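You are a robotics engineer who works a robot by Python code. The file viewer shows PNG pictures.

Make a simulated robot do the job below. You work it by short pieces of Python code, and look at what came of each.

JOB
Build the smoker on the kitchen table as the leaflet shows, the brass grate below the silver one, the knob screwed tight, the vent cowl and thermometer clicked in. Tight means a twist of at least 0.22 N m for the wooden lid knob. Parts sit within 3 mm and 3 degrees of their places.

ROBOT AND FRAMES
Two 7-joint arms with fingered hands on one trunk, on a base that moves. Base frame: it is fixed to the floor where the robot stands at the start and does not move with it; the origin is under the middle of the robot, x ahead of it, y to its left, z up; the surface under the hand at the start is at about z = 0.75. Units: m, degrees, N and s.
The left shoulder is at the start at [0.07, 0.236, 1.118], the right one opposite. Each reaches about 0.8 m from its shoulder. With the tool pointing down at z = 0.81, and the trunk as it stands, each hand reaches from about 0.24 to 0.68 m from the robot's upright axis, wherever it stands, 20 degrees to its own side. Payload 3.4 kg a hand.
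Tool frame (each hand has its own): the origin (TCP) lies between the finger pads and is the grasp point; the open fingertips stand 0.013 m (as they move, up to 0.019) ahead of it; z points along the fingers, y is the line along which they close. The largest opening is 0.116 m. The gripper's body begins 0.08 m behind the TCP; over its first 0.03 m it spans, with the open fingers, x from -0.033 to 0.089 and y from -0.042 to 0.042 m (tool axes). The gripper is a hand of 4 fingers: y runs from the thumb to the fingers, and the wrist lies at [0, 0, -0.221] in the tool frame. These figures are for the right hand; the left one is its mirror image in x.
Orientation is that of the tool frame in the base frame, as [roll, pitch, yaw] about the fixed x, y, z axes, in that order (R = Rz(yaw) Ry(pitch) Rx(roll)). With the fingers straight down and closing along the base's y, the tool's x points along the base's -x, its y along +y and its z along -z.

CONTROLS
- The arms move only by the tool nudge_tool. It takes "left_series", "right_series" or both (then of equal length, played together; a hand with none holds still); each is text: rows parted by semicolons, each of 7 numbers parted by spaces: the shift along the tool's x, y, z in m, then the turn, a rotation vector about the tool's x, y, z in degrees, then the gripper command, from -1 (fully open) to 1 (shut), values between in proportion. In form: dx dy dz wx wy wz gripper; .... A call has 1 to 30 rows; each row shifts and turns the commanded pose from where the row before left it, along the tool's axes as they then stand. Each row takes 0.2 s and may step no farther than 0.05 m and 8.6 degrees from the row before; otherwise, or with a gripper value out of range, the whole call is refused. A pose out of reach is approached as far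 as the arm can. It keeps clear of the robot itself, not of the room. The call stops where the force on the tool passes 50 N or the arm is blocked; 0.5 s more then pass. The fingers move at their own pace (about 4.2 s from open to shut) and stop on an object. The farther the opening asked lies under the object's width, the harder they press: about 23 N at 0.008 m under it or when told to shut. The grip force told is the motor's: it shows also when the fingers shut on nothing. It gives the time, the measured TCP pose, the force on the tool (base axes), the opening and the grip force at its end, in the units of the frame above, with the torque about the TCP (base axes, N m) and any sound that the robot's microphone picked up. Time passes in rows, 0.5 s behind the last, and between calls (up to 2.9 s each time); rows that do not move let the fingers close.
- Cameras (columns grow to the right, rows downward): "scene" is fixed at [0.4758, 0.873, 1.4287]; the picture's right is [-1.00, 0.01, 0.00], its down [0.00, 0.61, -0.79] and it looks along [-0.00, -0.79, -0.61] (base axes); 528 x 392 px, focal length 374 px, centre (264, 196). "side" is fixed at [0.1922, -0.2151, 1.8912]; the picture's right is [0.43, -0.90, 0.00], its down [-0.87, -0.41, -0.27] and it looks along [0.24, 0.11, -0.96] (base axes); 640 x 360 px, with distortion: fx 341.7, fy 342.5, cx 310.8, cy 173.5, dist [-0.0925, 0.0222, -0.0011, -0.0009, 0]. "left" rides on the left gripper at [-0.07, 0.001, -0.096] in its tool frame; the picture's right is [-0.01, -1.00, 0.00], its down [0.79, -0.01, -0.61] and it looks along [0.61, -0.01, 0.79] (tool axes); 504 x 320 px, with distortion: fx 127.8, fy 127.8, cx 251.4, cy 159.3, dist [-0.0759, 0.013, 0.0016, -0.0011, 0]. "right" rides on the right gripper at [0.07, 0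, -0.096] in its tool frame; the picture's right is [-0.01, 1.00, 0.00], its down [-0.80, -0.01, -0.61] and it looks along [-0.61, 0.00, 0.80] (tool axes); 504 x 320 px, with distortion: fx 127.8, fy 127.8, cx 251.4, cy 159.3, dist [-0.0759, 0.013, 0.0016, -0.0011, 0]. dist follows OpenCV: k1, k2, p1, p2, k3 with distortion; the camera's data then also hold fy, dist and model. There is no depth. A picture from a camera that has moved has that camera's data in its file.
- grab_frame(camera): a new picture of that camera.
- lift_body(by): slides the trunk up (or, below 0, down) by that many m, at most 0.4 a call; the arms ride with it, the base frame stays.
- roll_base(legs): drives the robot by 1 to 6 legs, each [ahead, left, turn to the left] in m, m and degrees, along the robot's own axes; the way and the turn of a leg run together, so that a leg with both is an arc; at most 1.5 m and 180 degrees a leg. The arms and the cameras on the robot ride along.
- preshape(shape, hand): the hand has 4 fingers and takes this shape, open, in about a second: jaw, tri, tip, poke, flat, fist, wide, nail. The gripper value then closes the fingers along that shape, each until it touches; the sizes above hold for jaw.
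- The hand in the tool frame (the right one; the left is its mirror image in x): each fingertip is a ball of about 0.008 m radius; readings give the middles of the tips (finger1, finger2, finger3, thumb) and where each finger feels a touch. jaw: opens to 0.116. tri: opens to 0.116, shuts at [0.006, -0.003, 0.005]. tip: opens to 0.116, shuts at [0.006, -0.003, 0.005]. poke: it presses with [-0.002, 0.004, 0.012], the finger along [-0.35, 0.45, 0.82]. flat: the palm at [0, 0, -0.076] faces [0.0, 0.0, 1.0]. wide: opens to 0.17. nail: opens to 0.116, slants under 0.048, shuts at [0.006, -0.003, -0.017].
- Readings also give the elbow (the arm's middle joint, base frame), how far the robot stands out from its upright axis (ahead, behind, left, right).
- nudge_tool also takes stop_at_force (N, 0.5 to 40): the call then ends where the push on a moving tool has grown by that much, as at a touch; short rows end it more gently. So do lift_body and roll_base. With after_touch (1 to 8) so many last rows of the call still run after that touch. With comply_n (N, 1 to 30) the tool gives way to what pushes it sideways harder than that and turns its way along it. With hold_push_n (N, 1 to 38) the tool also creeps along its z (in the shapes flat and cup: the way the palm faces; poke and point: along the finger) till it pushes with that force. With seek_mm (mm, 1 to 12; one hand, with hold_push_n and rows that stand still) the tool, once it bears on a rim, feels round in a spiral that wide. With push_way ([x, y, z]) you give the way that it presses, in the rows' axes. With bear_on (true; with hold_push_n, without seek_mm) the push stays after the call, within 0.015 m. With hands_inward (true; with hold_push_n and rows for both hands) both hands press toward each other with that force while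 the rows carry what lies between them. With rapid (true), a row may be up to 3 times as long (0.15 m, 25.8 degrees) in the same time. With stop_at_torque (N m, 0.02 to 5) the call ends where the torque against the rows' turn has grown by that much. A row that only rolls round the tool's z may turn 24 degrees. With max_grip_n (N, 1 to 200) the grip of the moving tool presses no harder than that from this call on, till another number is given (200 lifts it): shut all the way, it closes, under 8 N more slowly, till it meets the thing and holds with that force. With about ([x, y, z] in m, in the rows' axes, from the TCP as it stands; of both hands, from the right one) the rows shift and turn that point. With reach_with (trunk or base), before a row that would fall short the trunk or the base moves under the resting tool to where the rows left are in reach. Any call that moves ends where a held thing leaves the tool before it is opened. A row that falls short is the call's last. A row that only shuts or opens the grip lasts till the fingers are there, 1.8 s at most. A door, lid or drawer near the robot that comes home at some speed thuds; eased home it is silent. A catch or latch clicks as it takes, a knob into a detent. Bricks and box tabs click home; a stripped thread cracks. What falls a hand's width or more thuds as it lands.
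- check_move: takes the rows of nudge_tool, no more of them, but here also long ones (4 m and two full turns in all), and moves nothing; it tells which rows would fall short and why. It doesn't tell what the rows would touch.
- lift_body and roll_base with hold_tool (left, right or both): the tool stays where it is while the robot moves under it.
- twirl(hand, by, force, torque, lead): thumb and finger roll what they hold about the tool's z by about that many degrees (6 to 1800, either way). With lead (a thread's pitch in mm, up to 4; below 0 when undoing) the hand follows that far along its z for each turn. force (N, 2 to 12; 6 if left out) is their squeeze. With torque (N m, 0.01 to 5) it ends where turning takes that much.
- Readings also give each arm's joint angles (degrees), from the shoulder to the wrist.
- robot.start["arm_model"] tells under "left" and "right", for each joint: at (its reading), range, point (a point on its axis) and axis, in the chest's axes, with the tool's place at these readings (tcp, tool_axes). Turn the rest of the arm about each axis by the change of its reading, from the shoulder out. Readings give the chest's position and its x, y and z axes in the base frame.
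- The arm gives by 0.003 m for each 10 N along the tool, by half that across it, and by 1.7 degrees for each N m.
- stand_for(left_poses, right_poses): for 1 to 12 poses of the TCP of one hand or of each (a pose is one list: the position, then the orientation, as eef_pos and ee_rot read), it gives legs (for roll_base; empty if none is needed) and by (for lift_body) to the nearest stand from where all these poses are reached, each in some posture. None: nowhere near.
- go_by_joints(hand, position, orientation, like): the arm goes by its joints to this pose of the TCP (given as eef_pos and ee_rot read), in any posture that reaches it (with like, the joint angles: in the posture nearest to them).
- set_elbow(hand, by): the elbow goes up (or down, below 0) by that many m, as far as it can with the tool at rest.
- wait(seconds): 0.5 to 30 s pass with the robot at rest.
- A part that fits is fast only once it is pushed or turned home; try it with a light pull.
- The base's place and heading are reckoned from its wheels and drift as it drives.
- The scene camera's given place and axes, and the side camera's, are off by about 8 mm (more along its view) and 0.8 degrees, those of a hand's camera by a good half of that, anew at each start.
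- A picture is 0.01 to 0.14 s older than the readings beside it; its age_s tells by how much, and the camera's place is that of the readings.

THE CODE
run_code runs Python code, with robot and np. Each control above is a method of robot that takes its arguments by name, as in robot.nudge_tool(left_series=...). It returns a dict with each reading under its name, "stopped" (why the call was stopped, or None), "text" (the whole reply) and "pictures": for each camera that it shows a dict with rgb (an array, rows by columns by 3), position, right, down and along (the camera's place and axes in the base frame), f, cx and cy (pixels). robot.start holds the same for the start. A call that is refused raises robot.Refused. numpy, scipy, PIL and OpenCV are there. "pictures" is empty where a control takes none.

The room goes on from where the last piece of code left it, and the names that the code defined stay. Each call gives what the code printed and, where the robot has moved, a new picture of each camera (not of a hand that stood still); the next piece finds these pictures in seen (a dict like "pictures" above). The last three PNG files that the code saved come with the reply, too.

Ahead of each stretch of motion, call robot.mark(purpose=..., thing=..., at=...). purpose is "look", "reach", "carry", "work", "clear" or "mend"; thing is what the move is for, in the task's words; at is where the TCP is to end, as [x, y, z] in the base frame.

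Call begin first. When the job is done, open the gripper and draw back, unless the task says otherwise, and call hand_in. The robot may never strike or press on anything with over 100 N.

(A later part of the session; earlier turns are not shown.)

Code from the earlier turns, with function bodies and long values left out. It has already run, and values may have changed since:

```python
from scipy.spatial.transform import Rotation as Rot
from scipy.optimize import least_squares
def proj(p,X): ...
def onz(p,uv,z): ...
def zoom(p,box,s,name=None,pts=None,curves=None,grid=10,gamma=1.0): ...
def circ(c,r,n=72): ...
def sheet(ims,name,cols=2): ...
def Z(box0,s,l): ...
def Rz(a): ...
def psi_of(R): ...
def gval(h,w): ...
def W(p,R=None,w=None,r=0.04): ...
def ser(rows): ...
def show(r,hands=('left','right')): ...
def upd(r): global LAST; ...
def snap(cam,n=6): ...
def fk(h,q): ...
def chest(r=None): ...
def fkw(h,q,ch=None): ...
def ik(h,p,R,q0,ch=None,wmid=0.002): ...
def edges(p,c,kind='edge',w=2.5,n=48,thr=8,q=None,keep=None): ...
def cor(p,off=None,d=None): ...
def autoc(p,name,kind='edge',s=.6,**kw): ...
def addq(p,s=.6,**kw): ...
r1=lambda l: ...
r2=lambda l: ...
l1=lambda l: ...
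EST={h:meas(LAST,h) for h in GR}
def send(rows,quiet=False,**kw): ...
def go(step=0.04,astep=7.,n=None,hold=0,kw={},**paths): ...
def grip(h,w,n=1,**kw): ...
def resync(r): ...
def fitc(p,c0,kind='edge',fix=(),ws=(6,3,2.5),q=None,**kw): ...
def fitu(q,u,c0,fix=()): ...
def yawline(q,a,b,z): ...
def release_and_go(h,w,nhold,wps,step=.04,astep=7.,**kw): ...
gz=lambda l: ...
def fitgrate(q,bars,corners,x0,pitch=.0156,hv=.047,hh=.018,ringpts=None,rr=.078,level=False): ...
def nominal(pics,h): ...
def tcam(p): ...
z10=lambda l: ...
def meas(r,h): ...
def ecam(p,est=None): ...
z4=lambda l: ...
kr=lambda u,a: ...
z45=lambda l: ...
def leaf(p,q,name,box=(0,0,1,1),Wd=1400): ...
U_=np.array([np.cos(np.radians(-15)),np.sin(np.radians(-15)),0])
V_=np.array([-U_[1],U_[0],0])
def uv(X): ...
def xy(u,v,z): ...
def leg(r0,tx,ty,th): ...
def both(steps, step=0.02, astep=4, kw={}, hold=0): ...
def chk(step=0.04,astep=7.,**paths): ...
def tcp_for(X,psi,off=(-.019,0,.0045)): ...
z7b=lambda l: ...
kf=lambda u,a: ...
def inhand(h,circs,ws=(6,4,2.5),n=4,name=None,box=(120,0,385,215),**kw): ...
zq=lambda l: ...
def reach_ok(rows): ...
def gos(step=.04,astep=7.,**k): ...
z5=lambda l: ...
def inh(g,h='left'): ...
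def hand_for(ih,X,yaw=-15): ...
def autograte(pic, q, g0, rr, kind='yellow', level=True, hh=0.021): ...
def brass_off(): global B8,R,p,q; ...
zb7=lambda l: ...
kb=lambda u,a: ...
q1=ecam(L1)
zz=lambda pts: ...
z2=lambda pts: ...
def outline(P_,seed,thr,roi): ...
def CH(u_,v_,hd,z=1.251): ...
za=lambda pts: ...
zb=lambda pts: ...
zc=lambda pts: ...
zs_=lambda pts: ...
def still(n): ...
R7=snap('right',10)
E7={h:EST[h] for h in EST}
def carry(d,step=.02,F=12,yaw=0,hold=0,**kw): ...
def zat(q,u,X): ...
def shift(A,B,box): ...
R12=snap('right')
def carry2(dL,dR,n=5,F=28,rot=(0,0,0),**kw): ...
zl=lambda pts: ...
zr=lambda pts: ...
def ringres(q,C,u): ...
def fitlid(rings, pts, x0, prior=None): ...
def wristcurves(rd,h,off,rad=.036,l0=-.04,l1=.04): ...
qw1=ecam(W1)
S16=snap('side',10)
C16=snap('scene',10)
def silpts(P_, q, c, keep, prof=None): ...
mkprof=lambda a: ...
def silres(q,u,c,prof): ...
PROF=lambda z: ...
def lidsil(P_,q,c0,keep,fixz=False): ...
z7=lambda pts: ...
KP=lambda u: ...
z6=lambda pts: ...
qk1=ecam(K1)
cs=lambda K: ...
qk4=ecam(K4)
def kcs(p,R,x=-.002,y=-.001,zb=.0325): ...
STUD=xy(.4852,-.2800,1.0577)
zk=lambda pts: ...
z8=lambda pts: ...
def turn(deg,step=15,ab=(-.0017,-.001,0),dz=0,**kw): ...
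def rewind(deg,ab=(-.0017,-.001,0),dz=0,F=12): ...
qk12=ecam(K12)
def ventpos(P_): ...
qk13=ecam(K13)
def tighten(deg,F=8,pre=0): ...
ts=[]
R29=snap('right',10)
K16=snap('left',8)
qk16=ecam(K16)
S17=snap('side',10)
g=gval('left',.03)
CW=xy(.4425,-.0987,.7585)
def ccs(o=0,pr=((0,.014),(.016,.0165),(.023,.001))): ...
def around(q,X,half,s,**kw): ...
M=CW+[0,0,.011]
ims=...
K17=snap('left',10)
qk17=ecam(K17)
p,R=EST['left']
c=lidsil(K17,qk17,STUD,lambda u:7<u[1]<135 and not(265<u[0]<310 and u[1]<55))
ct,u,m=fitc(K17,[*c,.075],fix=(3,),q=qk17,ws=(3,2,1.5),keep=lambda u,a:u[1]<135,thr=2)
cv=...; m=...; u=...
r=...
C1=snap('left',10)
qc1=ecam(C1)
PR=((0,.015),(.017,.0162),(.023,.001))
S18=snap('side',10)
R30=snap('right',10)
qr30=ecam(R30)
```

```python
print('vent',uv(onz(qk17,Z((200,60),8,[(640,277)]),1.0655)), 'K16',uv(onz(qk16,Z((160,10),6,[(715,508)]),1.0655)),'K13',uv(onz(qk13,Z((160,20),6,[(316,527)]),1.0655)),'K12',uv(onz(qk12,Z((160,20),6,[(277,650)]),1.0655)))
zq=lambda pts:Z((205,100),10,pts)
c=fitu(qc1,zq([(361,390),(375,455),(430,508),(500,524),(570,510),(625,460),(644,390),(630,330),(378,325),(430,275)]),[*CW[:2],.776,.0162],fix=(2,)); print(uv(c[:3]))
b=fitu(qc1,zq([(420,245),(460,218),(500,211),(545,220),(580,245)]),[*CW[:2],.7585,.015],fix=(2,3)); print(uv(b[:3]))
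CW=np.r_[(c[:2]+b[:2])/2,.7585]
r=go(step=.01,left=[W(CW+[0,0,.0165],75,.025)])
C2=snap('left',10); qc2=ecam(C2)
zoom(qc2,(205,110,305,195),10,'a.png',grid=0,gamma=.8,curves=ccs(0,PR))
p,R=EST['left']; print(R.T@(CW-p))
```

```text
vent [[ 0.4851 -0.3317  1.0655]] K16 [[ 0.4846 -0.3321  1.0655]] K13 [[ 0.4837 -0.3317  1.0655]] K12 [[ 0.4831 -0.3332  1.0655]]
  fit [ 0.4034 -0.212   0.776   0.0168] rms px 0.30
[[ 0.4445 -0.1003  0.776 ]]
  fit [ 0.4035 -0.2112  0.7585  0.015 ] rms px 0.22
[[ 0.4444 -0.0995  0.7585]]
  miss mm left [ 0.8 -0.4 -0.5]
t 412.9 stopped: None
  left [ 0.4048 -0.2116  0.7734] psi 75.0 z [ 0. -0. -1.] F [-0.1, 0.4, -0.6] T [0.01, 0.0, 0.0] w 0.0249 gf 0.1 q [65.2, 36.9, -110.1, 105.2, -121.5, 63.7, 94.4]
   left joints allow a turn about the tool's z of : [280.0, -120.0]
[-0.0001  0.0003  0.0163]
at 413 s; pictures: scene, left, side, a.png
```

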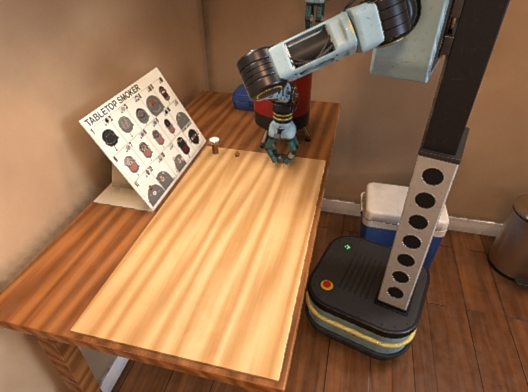

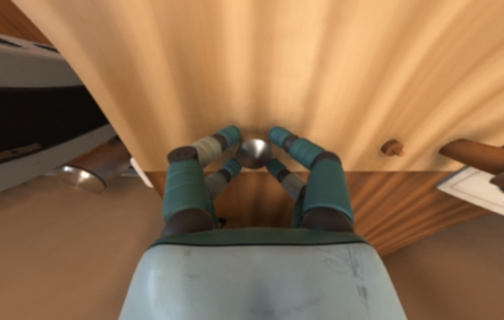

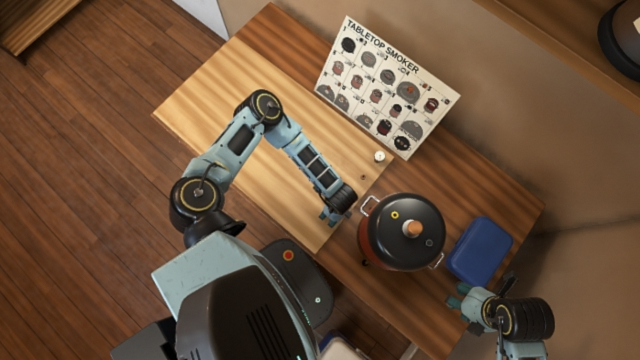

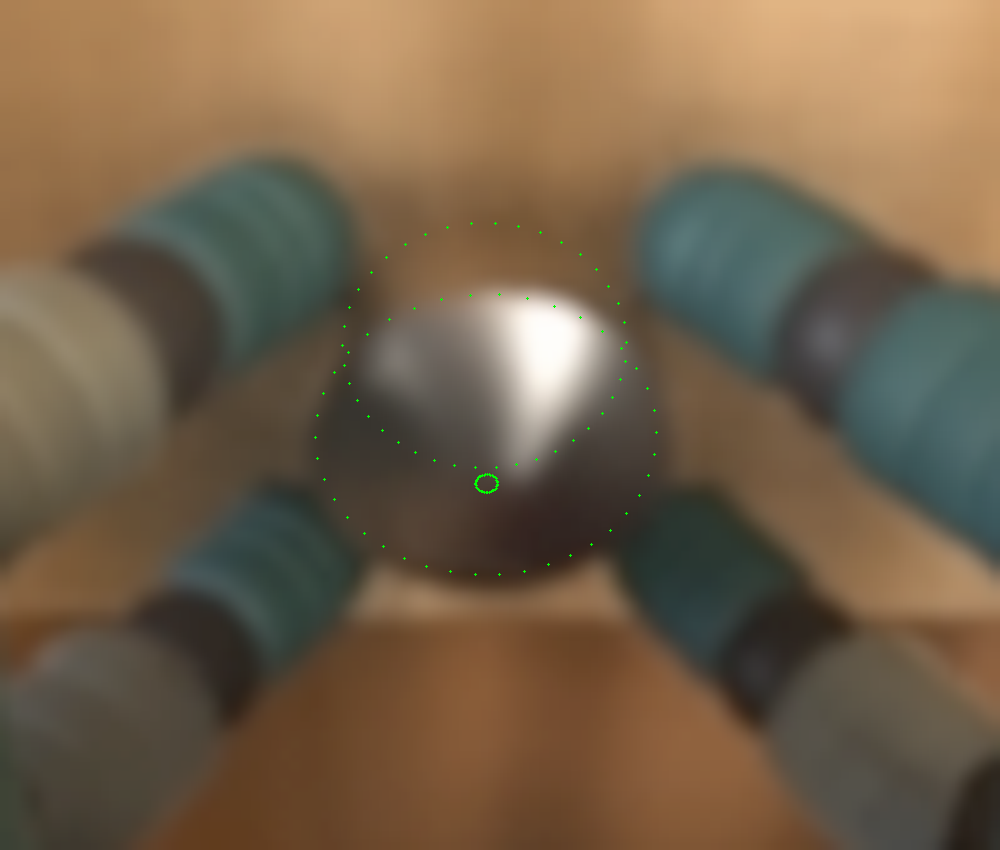

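```python
rows=np.array([[.0003,-.0002,-.0008,0,0,0,gval('left',.018)],[0,0,0,0,0,0,1],[0,0,0,0,0,0,1],[0,0,0,0,0,0,1]])
r=send({'left':rows},max_grip_n=7)
print(r['left_fingertips'])
C3=snap('left',8); qc3=ecam(C3); E3=EST['left']
t=r.get('left_touch')
if t and all(x is not None for x in t) and not r['stopped']:
    VT=xy(.4847,-.3322,1.0577)
    robot.mark(purpose='carry',thing='vent cowl',at=list(VT+[0,0,.017]))
    r=go(step=.006,left=[W(EST['left'][0]+[0,0,.015],75)]); print(r['left_fingertips'])
C4=snap('left',8); qc4=ecam(C4)
sheet([zoom(qc3,(215,115,295,185),9,grid=0,gamma=.8,curves=ccs(0,PR)),zoom(qc4,(215,115,295,185),9,grid=0,gamma=.8)],'a.png')
zoom(cor(snap('scene',10)),(253,120,310,170),16,'c.png',grid=0,gamma=.9)
```

```text
miss mm left [-0.  -1.1 -0.1]
t 414.7 stopped: None
  left [ 0.4049 -0.2133  0.7745] psi 75.0 z [ 0.001 -0.002 -1.   ] F [-0.9, 0.0, 0.3] T [-0.01, -0.03, 0.0] w 0.0156 gf 5.7 q [65.3, 36.9, -110.0, 105.2, -121.5, 63.8, 94.4]
   left_mean force : [0.04, 0.08, -0.1]
   left_touch : [[-0.0139, 0.0087, 0.0027], [0.0125, 0.0095, 0.0021], [0.0144, -0.0092, 0.0027], [-0.0139, -0.0115, 0.0018]]
   right_mean force : [-0.09, 0.07, -0.22]
   left joints allow a turn about the tool's z of : [280.0, -120.0]
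[[-0.0194, 0.0128, 0.0038], [0.0188, 0.0132, 0.003], [0.0197, -0.0138, 0.0049], [-0.0186, -0.0141, 0.0041]]
  miss mm left [-0.8 -0.4  0.9]
t 416.3 stopped: None
  left [ 0.4041 -0.2133  0.7922] psi 75.0 z [ 0.001 -0.002 -1.   ] F [0.8, -0.2, -0.6] T [0.02, -0.02, 0.03] w 0.016 gf 7.1 q [66.7, 38.2, -109.2, 108.2, -120.6, 65.7, 94.9]
   left_touch : [[-0.0145, 0.0099, 0.0022], [0.0141, 0.0093, 0.0031], [0.0135, -0.0095, 0.0022], [-0.014, -0.0098, 0.0012]]
   left joints allow a turn about the tool's z of : [280.0, -120.0]
[[-0.0187, 0.0128, 0.0022], [0.0194, 0.0116, 0.0026], [0.0197, -0.0138, 0.0049], [-0.018, -0.0133, 0.0028]]
at 416 s; pictures: scene, left, side, a.png, c.png
```

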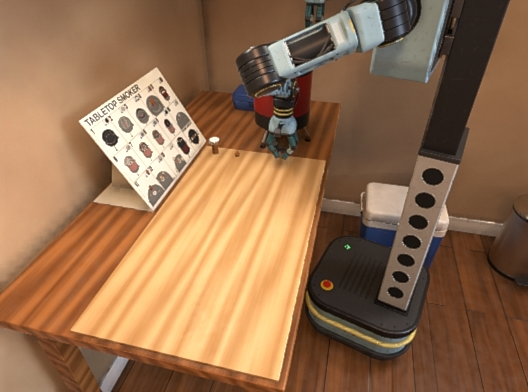

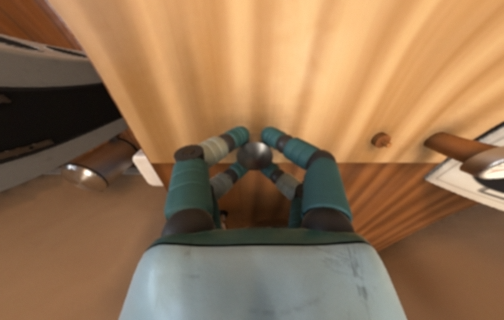

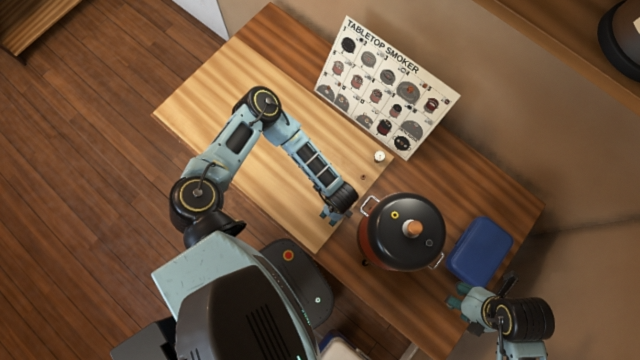

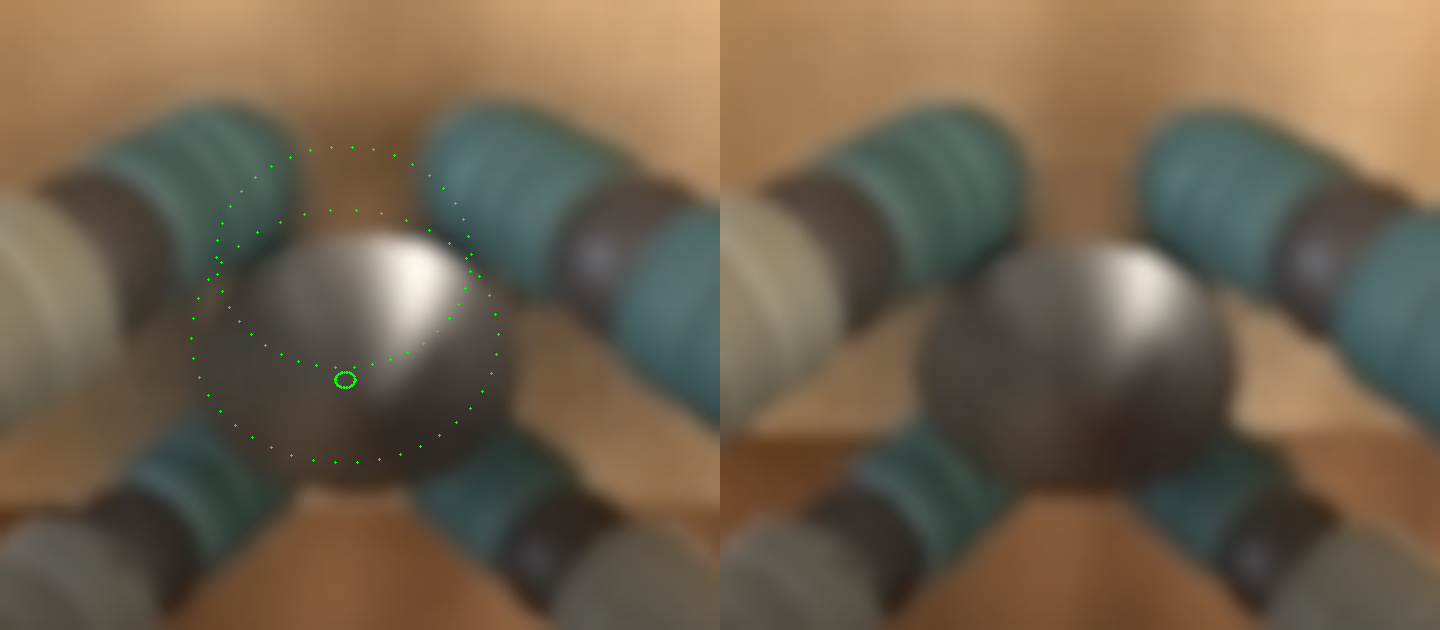

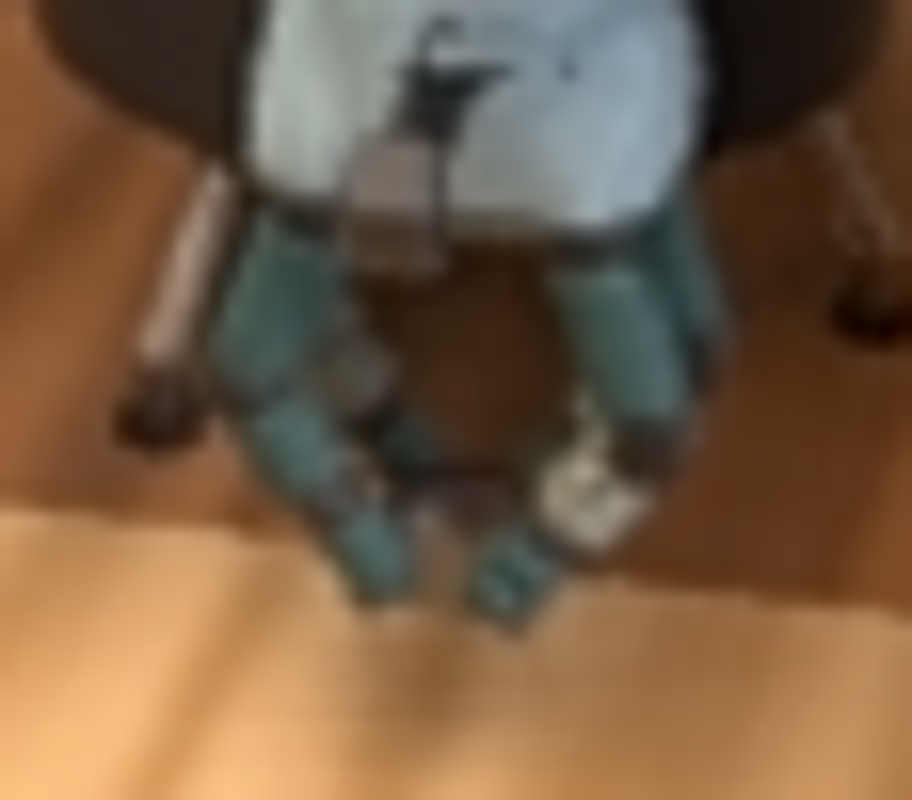

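```python
p,R=EST['left']
r=gos(step=.035,left=[W(p+[0,0,.1]+.012*V_,75,r=.04),W(xy(.445,-.08,1.13),75,r=.05),W(VT+[0,0,.072],75,r=.018),W(VT+[0,0,.029],75)],astep=8)
C5=snap('left',10); qc5=ecam(C5); p,R=EST['left']
LA3=xy(.4846,-.2798,1.0577)
zoom(qc5,(140,0,370,200),5.5,'a.png',grid=0,gamma=.7,curves=[circ(LA3,.075,60),circ(VT+[0,0,.008],.0095,30),circ(LA3+[0,0,.033],.0167,40)],pts=[LA3+.0525*V_+[0,0,.007]])
R31=snap('right',10); qr31=ecam(R31); zoom(qr31,(0,0,150,120),8,'b.png',grid=0,gamma=.6)
zoom(qr30,(0,0,150,120),8,'c.png',grid=0,gamma=.7)
print(r['left_fingertips'],uv(p))
```

```text
miss mm left [-0.9  0.5  0.4]
t 421.4 stopped: None
  left [ 0.3816 -0.4455  1.0875] psi 74.9 z [ 0.002 -0.    -1.   ] F [0.7, 0.7, -1.6] T [-0.02, 0.01, 0.02] w 0.0161 gf 6.8 q [98.2, -2.9, -89.1, 71.3, -82.7, 92.9, 89.3]
   left_touch : [[-0.014, 0.0094, 0.0015], [0.0137, 0.0091, 0.0032], [0.0145, -0.0085, 0.0023], [-0.0138, -0.0103, 0.0008]]
   left joints allow a turn about the tool's z of : [260.0, -80.0]
[[-0.0187, 0.0128, 0.0022], [0.0194, 0.0116, 0.0026], [0.0199, -0.0116, 0.003], [-0.0177, -0.0131, 0.0039]] [[ 0.4843 -0.3321  1.0869]]
at 421 s; pictures: scene, left, side, a.png, b.png, c.png
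```

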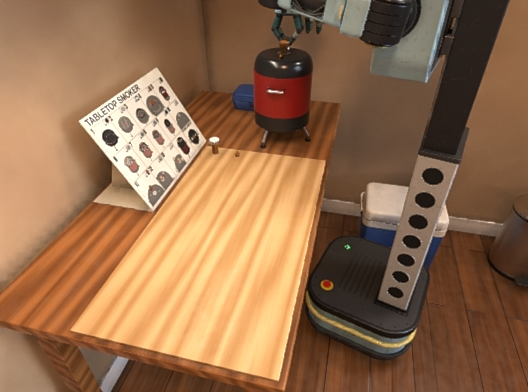

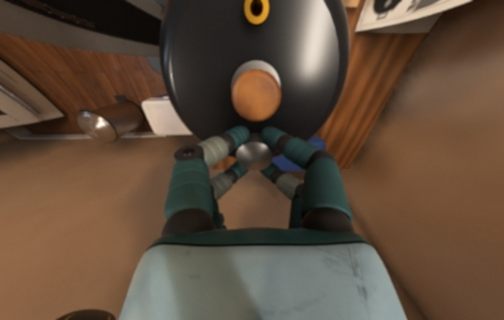

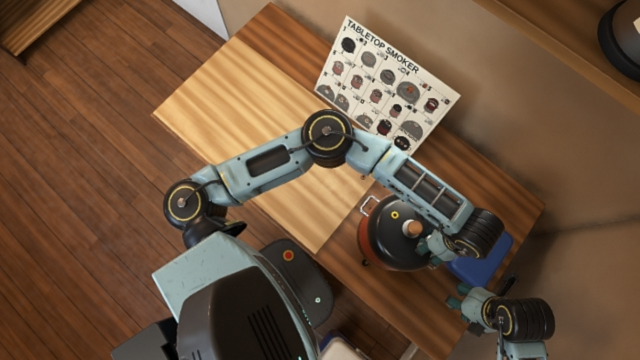

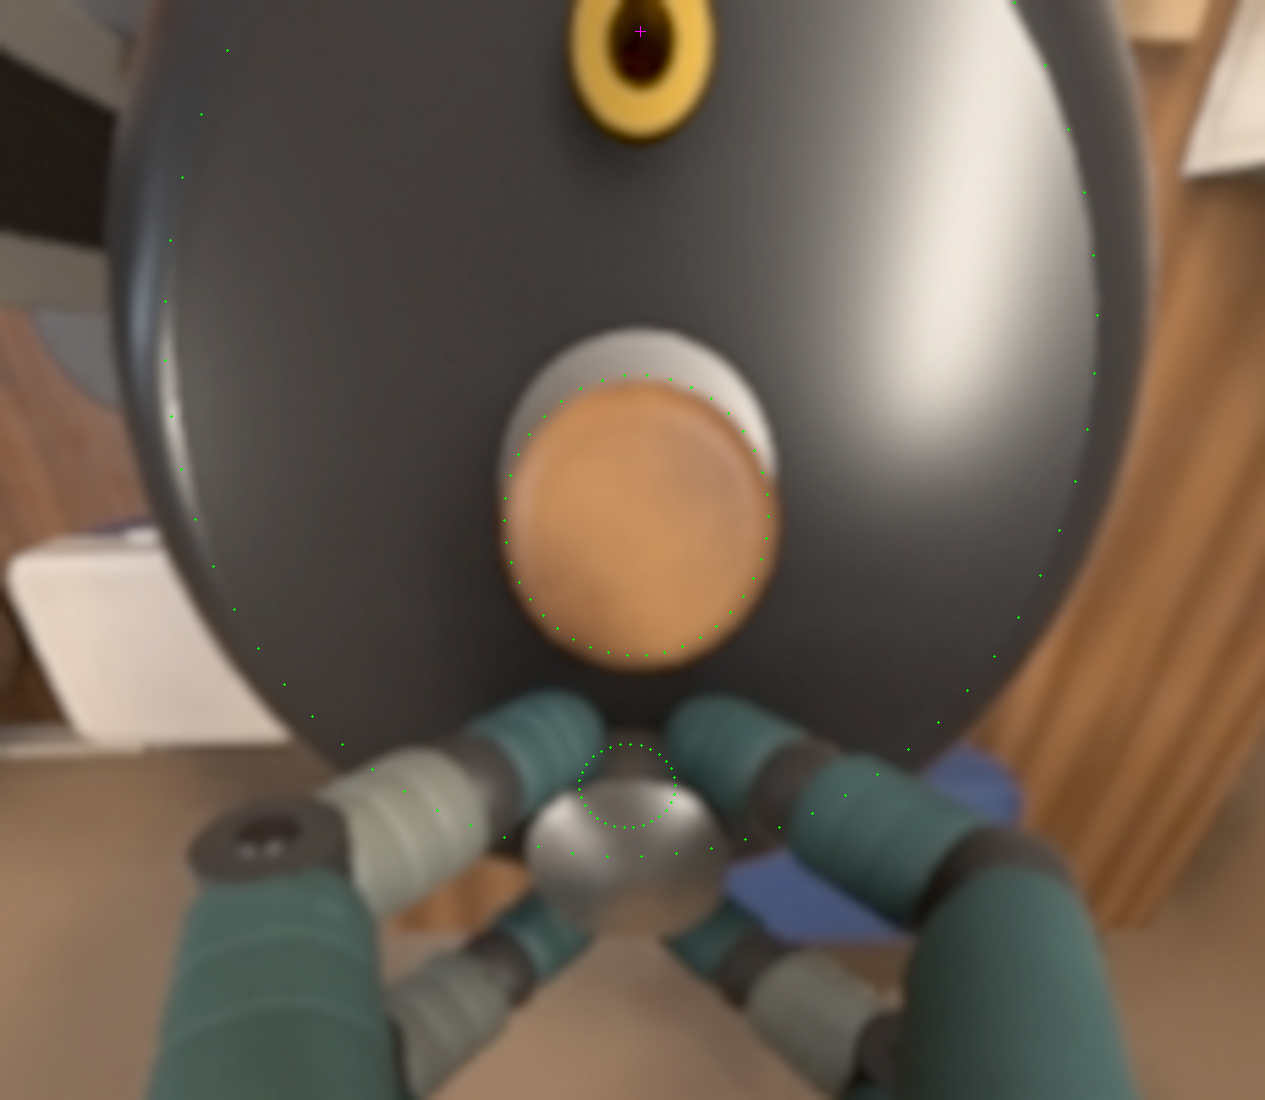

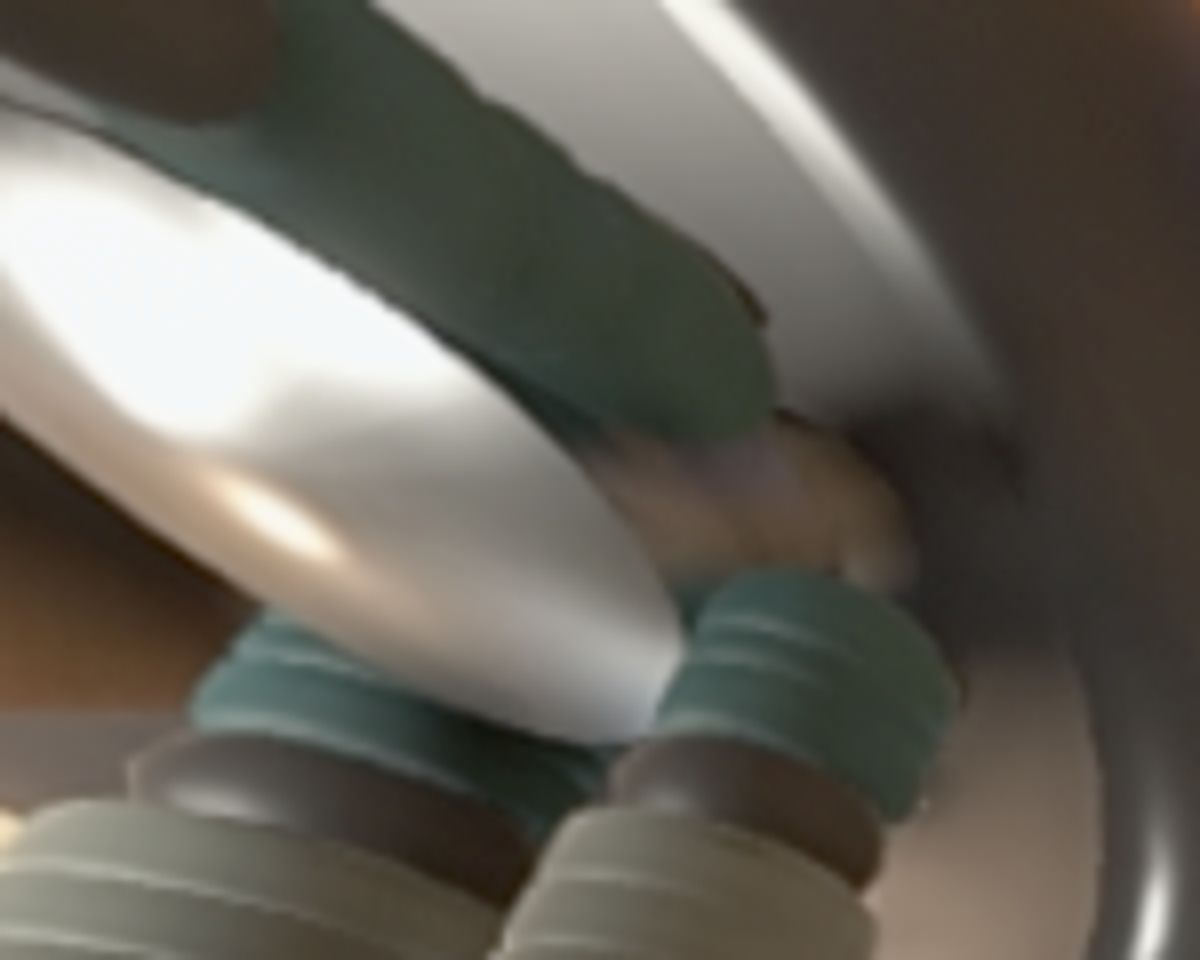

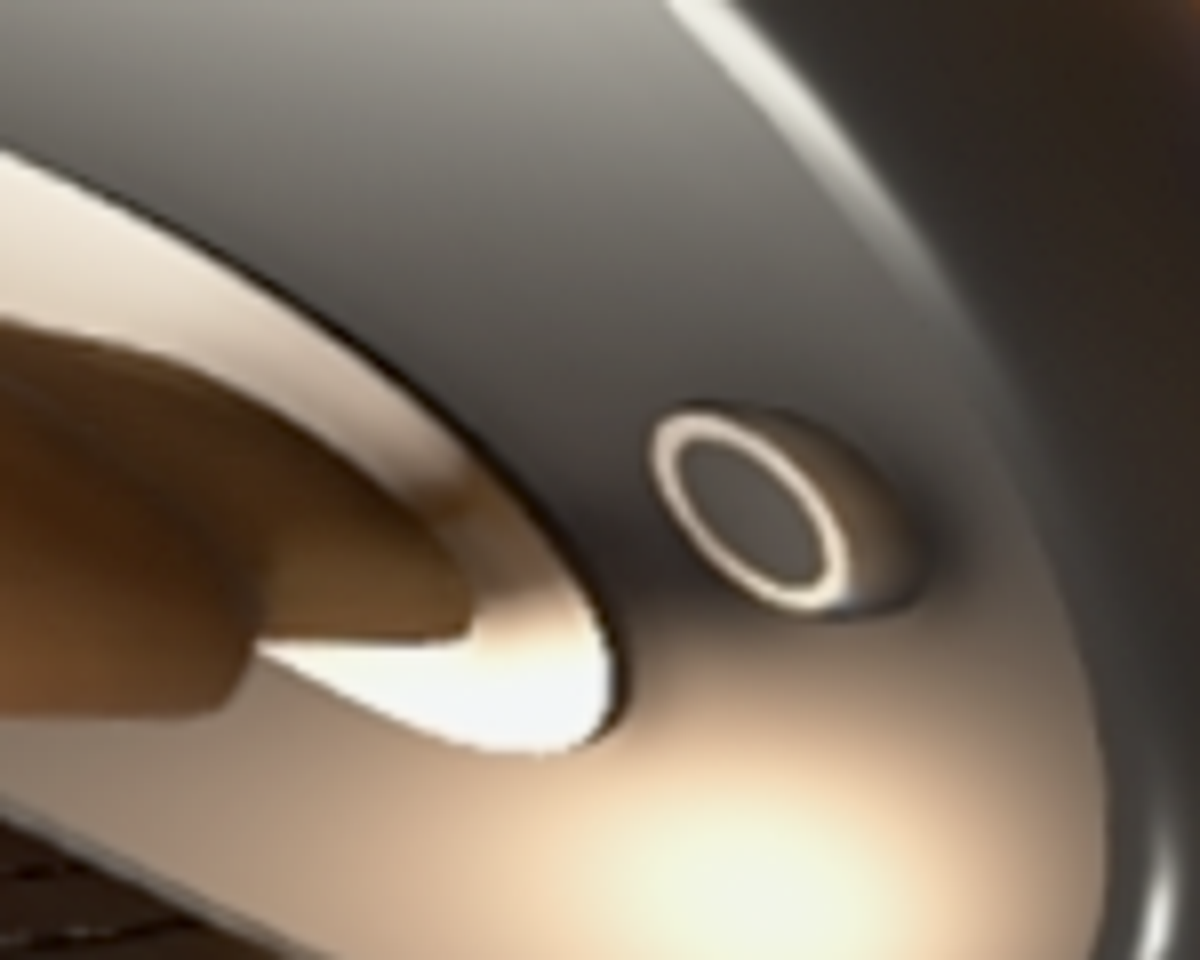

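```python
p,R=EST['left']; z55=lambda pts:Z((140,0),5.5,pts)
kn=fitu(qc5,z55([(640,379),(560,402),(510,470),(501,530),(530,620),(640,672),(745,620),(781,520),(760,440),(715,398)]),[*LA3[:2],1.091,.017],fix=(2,)); print('knob',uv(kn[:3]))
gr=fitu(qc5,z55([(571,40),(580,95),(610,130),(640,139),(675,126),(705,85),(714,35),(577,3),(709,3)]),[*(LA3+.0525*V_)[:2],1.0645,.0095],fix=(2,)); print('grom',uv(gr[:3]))
wa=fitu(qc5,z55([(640,327),(570,345),(520,395),(500,460),(710,346),(758,395),(777,460)]),[*LA3[:2],1.0605,.022],fix=(2,)); print('washer',uv(wa[:3]))
tp=fitu(qc5,z55([(1010,3),(1047,70),(1078,160),(1096,260),(1098,330),(1090,420)]),[*LA3,.075],fix=(1,2,3)); print('top',uv(tp[:3]))
print('reg',shift(R30,R31,(100,5,135,45)))
rimL=z55([(527,850),(540,810),(580,785),(627,777),(675,787),(712,812),(728,855),(712,900),(670,930),(625,937),(575,925),(540,895)])
rimR=z8([(3,103),(100,135),(200,188),(300,250),(400,315),(500,388),(580,470),(640,550),(678,615),(600,745),(500,722),(400,678),(270,603),(140,520),(3,413)])
vr=ventpos(R30); offR=np.r_[(vr[:3]-VT)[:2],.0013]; print('right frame offset',uv(offR))
def fitrim(qa,ua,qb,ub,x0,off):
    def f(x):
        Rl=Rz(-15)@Rot.from_euler('xy',x[3:5],degrees=True).as_matrix(); C=xy(*x[:3])+circ([0,0,0],x[5],1440)@Rl.T
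        return np.r_[2*ringres(qa,C,ua),ringres(qb,C+off,ub)]
    s=least_squares(f,x0,x_scale=[.001]*3+[1]*2+[.001]); print('rim',s.x.round(4),'rms',np.sqrt(np.mean(s.fun**2)).round(2)); return s.x
x=fitrim(qc5,rimL,qr31,rimR,[.4845,-.332,1.09,0,0,.017],offR+.0005*V_); print('TCP',uv(p))
x=fitrim(qc5,rimL,qr31,rimR[:10],[.4845,-.332,1.09,0,0,.017],offR+.0005*V_)
x=fitrim(qc5,rimL[:7],qr31,rimR[:10],[.4845,-.332,1.09,0,0,.017],offR+.0005*V_)
```

```text
fit [ 0.3958 -0.397   1.091   0.0178] rms px 0.28
knob [[ 0.4851 -0.281   1.091 ]]
  fit [ 0.4091 -0.3461  1.0645  0.0086] rms px 0.16
grom [[ 0.4848 -0.2284  1.0645]]
  fit [ 0.3966 -0.396   1.0605  0.0227] rms px 0.17
washer [[ 0.4856 -0.2798  1.0605]]
  fit [ 0.3956 -0.3957  1.0577  0.075 ] rms px 0.38
top [[ 0.4846 -0.2798  1.0577]]
Traceback (most recent call last):
  File "code177", line 6, in <module>
    print('reg',shift(R30,R31,(100,5,135,45)))
                ~~~~~^^^^^^^^^^^^^^^^^^^^^^^^
  File "code134", line 3, in shift
    m=8; b=cv2.resize(B['rgb'][box[1]-m:box[3]+m,box[0]-m:box[2]+m].astype(np.float32).mean(2),None,fx=10,fy=10,interpolation=cv2.INTER_CUBIC)
           ~~~~~~~~~~^^^^^^^^^^^^^^^^^^^^^^^^^^^^^^^^^^^^^^^^^^^^^^^^^^^^^^^^^^^^^^^^^^^^^^^^^^^^^^^^^^^^^^^^^^^^^^^^^^^^^^^^^^^^^^^^^^^^^^^^^
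cv2.error: OpenCV(4.12.0) /io/opencv/modules/imgproc/src/resize.cpp:4208: error: (-215:Assertion failed) !ssize.empty() in function 'resize'
at 421 s; pictures: none, as the robot has not moved
```

```python
print('reg',shift(R30,R31,(175,28,222,90)))
rimL=z55([(527,850),(540,810),(580,785),(627,777),(675,787),(712,812),(728,855),(712,900),(670,930),(625,937),(575,925),(540,895)])
rimR=z8([(3,103),(100,135),(200,188),(300,250),(400,315),(500,388),(580,470),(640,550),(678,615),(600,745),(500,722),(400,678),(270,603),(140,520),(3,413)])
sh=shift(R30,R31,(175,28,222,90)); rimR=np.array(rimR)-sh[:2]
vr=ventpos(R30); offR=np.r_[(vr[:3]-VT)[:2],.0013]; print('right frame offset',uv(offR))
def fitrim(qa,ua,qb,ub,x0,off):
    def f(x):
        Rl=Rz(-15)@Rot.from_euler('xy',x[3:5],degrees=True).as_matrix(); C=xy(*x[:3])+circ([0,0,0],x[5],1440)@Rl.T
        return np.r_[2*ringres(qa,C,ua),ringres(qb,C+off,ub)]
    s=least_squares(f,x0,x_scale=[.001]*3+[1]*2+[.001]); print('rim',s.x.round(4),'rms',np.sqrt(np.mean(s.fun**2)).round(2)); return s.x
x=fitrim(qc5,rimL,qr31,rimR,[.4845,-.332,1.09,0,0,.017],offR+.0005*V_); print('TCP',uv(p))
x=fitrim(qc5,rimL,qr31,rimR[:10],[.4845,-.332,1.09,0,0,.017],offR+.0005*V_)
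x=fitrim(qc5,rimL[:7],qr31,rimR[:10],[.4845,-.332,1.09,0,0,.017],offR+.0005*V_)
```

```text
reg (np.float64(-0.40000000000000036), np.float64(-0.20000000000000018), 0.9813603758811951)
vent (right cam) [[ 0.4842 -0.3339  1.067 ]] 0.007 0.3 42
right frame offset [[-0.0005 -0.0017  0.0013]]
rim [ 0.484  -0.3318  1.0917  2.1229 -3.5361  0.017 ] rms 0.48
TCP [[ 0.4843 -0.3321  1.0869]]
rim [ 0.484  -0.3318  1.0917  2.0305 -3.6037  0.017 ] rms 0.53
rim [ 0.484  -0.3308  1.0918  7.2797 -2.9829  0.0169] rms 0.49
at 421 s; pictures: none, as the robot has not moved
```

```python
p,R=EST['left']; B=xy(.4851,-.3313,1.073)
Q=Rot.from_rotvec(np.radians(2.6*V_-1.0*U_)).as_matrix()
Bt=xy(.4848,-.3321,1.0685)
r=go(step=.003,astep=1.5,left=[W(Bt+Q@(p-B),Q@R)])
CO=R.T@(B-p); p,R=EST['left']; print('base',uv(p+R@CO))
d=R.T@[0,0,-.001]; e=R.T@np.r_[(Bt-(p+R@CO))[:2],0]
r=send({'left':np.array([np.r_[d+e,0,0,0,1]]+[np.r_[d,0,0,0,1]]*12)},stop_at_force=3)
p,R=EST['left']; print('base',uv(p+R@CO),r['left_fingertips'])
C6=snap('left',10); qc6=ecam(C6)
zoom(qc6,(140,0,370,200),5.5,'a.png',grid=0,gamma=.7,curves=[circ(LA3,.075,60),circ(VT+[0,0,.008],.0095,30),circ(kn[:3],kn[3],40)],pts=[gr[:3]])
R32=snap('right',10); qr32=ecam(R32); zoom(qr32,(0,0,150,120),8,'b.png',grid=0,gamma=.6,curves=[circ(np.r_[VT[:2],(p+R@CO)[2]+.0187]+offR,.017,90)])
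```

```text
miss mm left [-1.5  0.2 -0.7]
t 422.6 stopped: None
  left [ 0.3811 -0.4466  1.0815] psi 75.1 z [-0.047 -0.002 -0.999] F [-1.2, -0.8, -0.6] T [0.02, 0.02, 0.0] w 0.0161 gf 6.8 q [96.8, -2.5, -88.5, 70.1, -81.6, 92.5, 87.9]
   left_touch : [[-0.0146, 0.0094, 0.0019], [0.0137, 0.0095, 0.0025], [0.0143, -0.009, 0.002], [-0.0134, -0.0103, 0.0011]]
   left joints allow a turn about the tool's z of : [260.0, -80.0]
base [[ 0.4842 -0.3321  1.0682]]
  miss mm left [ 0.  -0.9  4.9]
t 425.8 stopped: stopped in row 13 (left hand): the force on the tool changed by as much as was asked; the commanded pose now lies on the row's line, as far along as the tool got
  left [ 0.3826 -0.4483  1.0739] psi 75.1 z [-0.047 -0.002 -0.999] F [-0.7, -0.6, 0.5] T [0.02, 0.01, -0.04] w 0.0158 gf 7.1 q [95.9, -2.6, -89.2, 69.9, -82.2, 91.6, 87.7]
   left_touch : [[-0.0138, 0.0092, -0.0005], [0.0145, 0.0085, 0.0022], [0.0129, -0.0084, 0.0021], [-0.0133, -0.0112, 0.0003]]
   left joints allow a turn about the tool's z of : [260.0, -80.0]
   stopped in row 13 (left hand) : the force on the tool changed by as much as was asked; the commanded pose now lies on the row's line, as far along as the tool got
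base [[ 0.4851 -0.3329  1.0601]] [[-0.0191, 0.0118, 0.0028], [0.0197, 0.0112, 0.0031], [0.0199, -0.0116, 0.003], [-0.0188, -0.0132, 0.0031]]
at 426 s; pictures: scene, left, side, a.png, b.png
```

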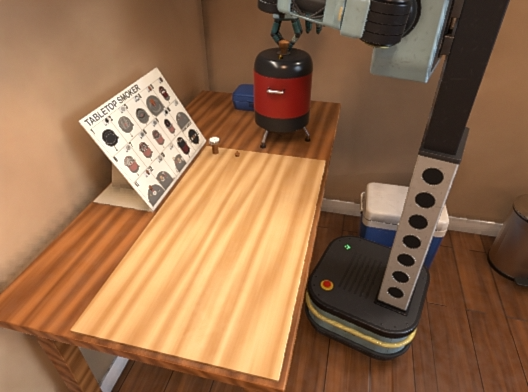

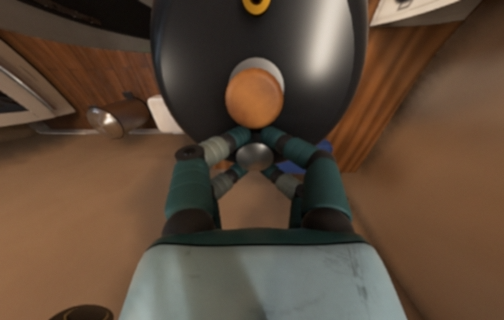

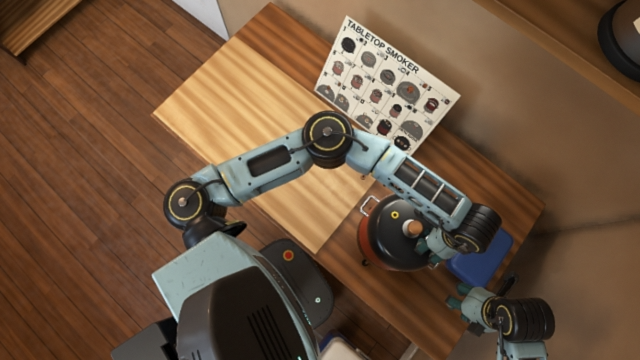

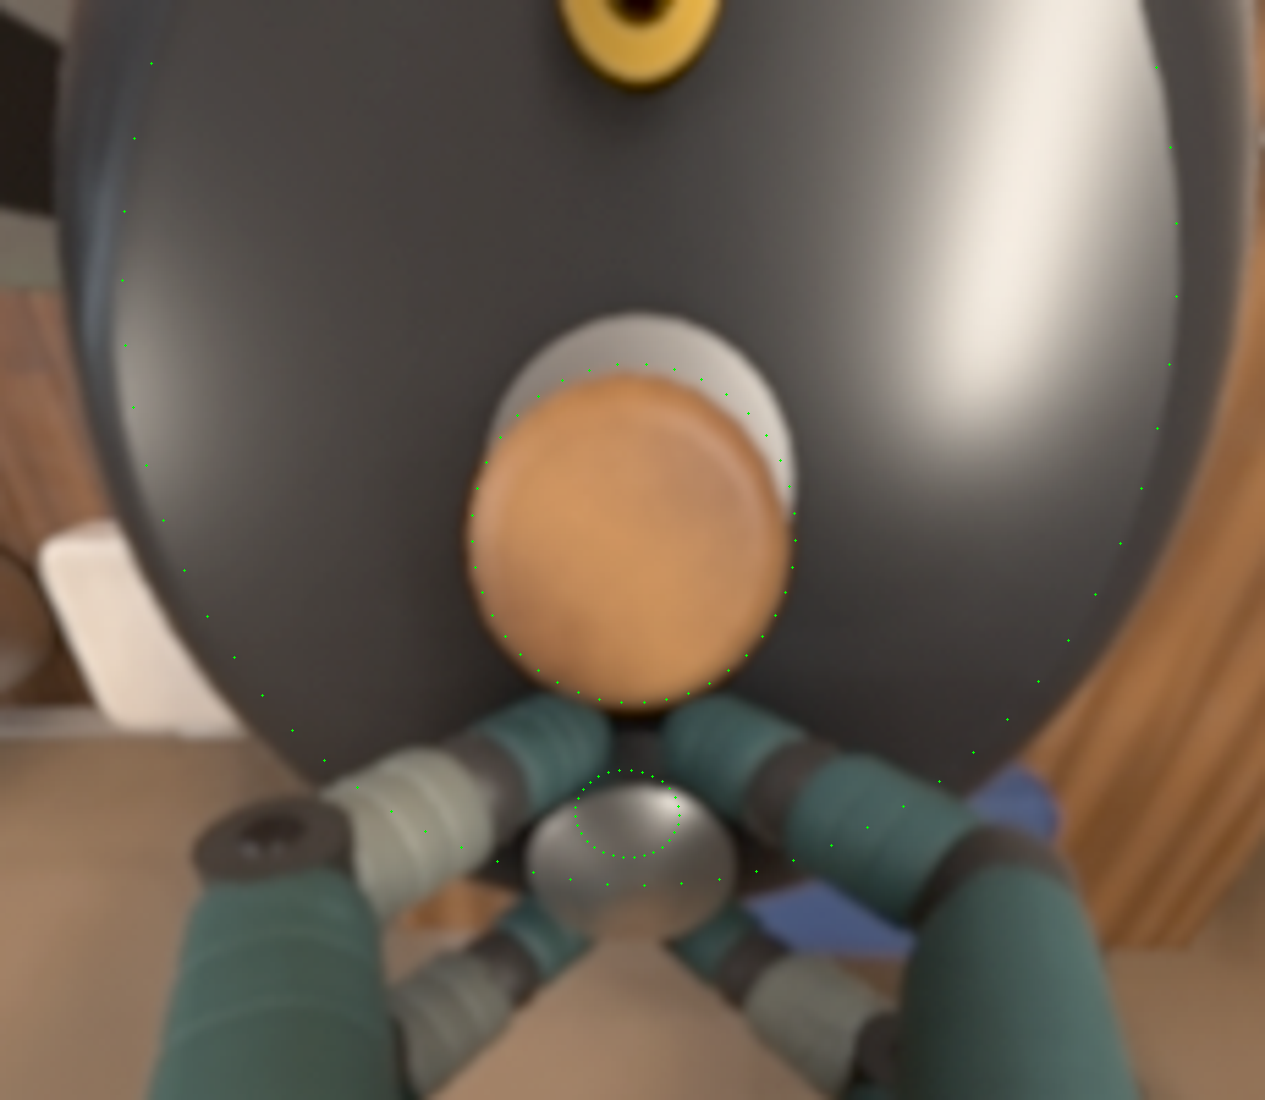

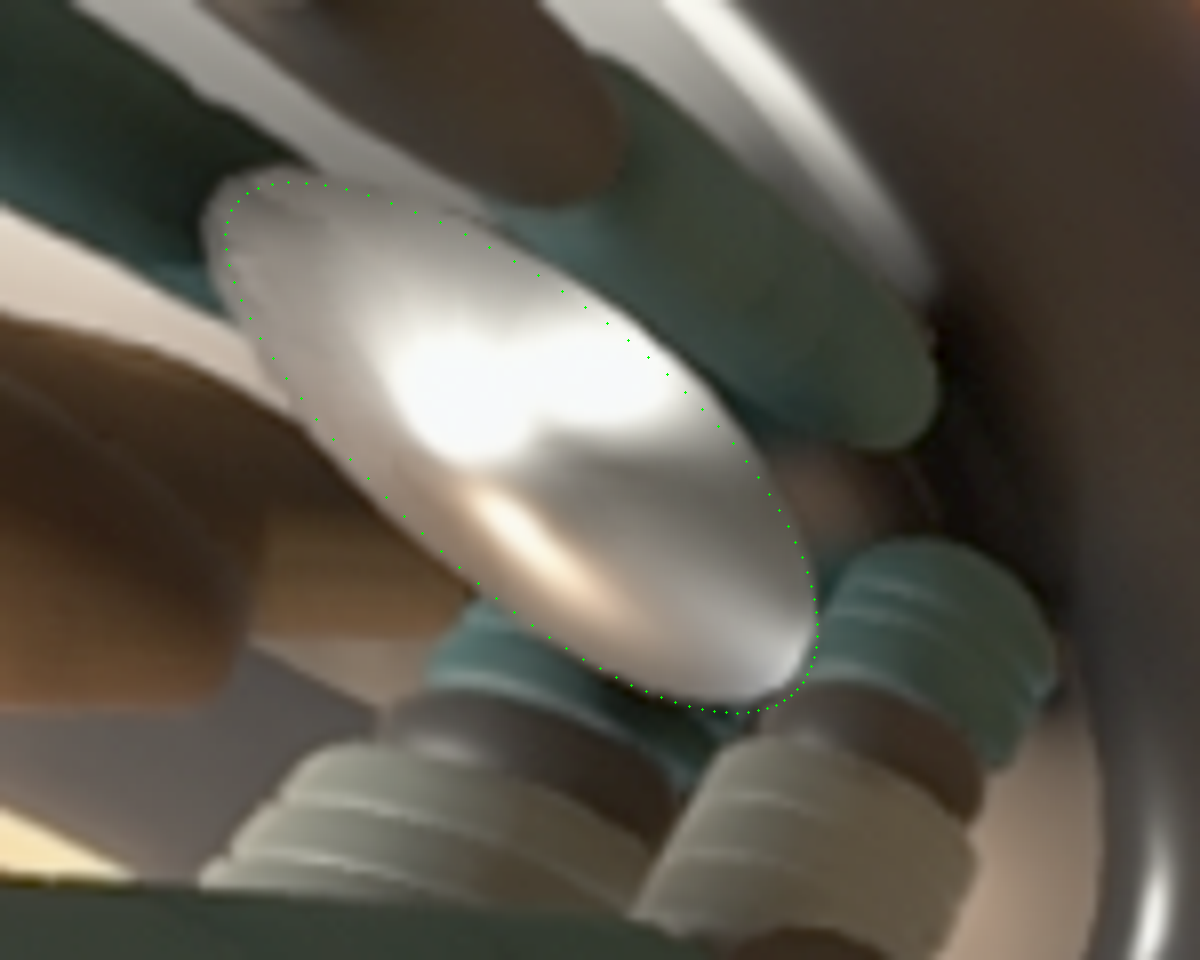

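```python
rimL=z55([(526,860),(540,820),(580,792),(632,783),(685,793),(722,820),(737,865),(720,908),(675,935),(628,942),(578,930),(540,900)])
rimR=z8([(203,240),(215,190),(280,165),(400,185),(500,230),(600,297),(700,380),(770,475),(808,555),(817,625),(795,680),(740,705),(650,688),(550,640),(430,550),(310,435),(235,320)])
x=fitrim(qc6,rimL,qr32,np.array(rimR)-shift(R30,R32,(175,28,222,90))[:2],[.4845,-.332,1.08,0,0,.017],offR+.0005*V_)
robot.mark(purpose='work',thing='vent cowl',at=list(VT+[0,0,.029]))
r=grip('left',.024,1)
p,R=EST['left']; PC=xy(x[0],x[1]-.0003,x[2]+.0145)
r=go(step=.007,astep=1.5,left=[W(PC-[0,0,.002],75,.024,r=.0005),W(PC,75,.024)])
r=grip('left',0,2,max_grip_n=10)
p,R=EST['left']; print(uv(p),r['left_fingertips'])
C7=snap('left',10); qc7=ecam(C7)
zoom(qc7,(200,90,310,190),10,'a.png',grid=0,gamma=.7,curves=[circ(xy(*x[:3]),.017,60)])
R33=snap('right',10); qr33=ecam(R33); zoom(qr33,(0,0,150,120),8,'b.png',grid=0,gamma=.6,curves=[circ(xy(*x[:3])+offR,.017,90)])
```

```text
rim [ 0.4856 -0.3339  1.0794  1.8634  2.4624  0.0173] rms 0.63
  miss mm left [0.1 0.  0.1]
t 426.7 stopped: None
  left [ 0.3828 -0.4483  1.074 ] psi 75.1 z [-0.047 -0.002 -0.999] F [-0.3, 0.1, -0.1] T [-0.02, 0.02, -0.01] w 0.0219 gf 0.1 q [95.9, -2.6, -89.2, 70.0, -82.2, 91.6, 87.7]
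   left_mean force : [-0.22, -0.13, 0.07]
   right_mean force : [-0.1, 0.16, 0.09]
   left joints allow a turn about the tool's z of : [260.0, -80.0]
  miss mm left [-1.7  0.2 -3.5]
t 428.3 stopped: None
  left [ 0.3811 -0.4482  1.0898] psi 75.1 z [-0.002  0.    -1.   ] F [0.6, 0.4, -1.0] T [0.03, -0.01, 0.0] w 0.0208 gf 0.1 q [98.4, -3.5, -88.8, 70.1, -82.3, 93.3, 88.9]
   left joints allow a turn about the tool's z of : [260.0, -80.0]
  miss mm left [-1.   0.3 -2. ]
t 429.7 stopped: None
  left [ 0.3812 -0.448   1.0899] psi 75.1 z [-0.002  0.    -1.   ] F [0.0, 0.4, -0.5] T [-0.01, 0.0, 0.0] w 0.0129 gf 10.0 q [98.4, -3.4, -88.8, 70.1, -82.3, 93.4, 88.9]
   left_mean force : [0.11, -0.21, -0.3]
   left_touch : [[-0.0143, 0.0083, 0.0005], [0.0137, 0.0081, 0.0023], [0.0136, -0.0079, 0.0027], [-0.0139, -0.0098, 0.0009]]
   right_mean force : [0.04, -0.05, 0.04]
   left joints allow a turn about the tool's z of : [260.0, -80.0]
[[ 0.4846 -0.3343  1.0917]] [[-0.0191, 0.0104, 0.0037], [0.0188, 0.0108, 0.0029], [0.019, -0.012, 0.0036], [-0.0184, -0.0112, 0.0037]]
at 430 s; pictures: scene, left, side, a.png, b.png
```

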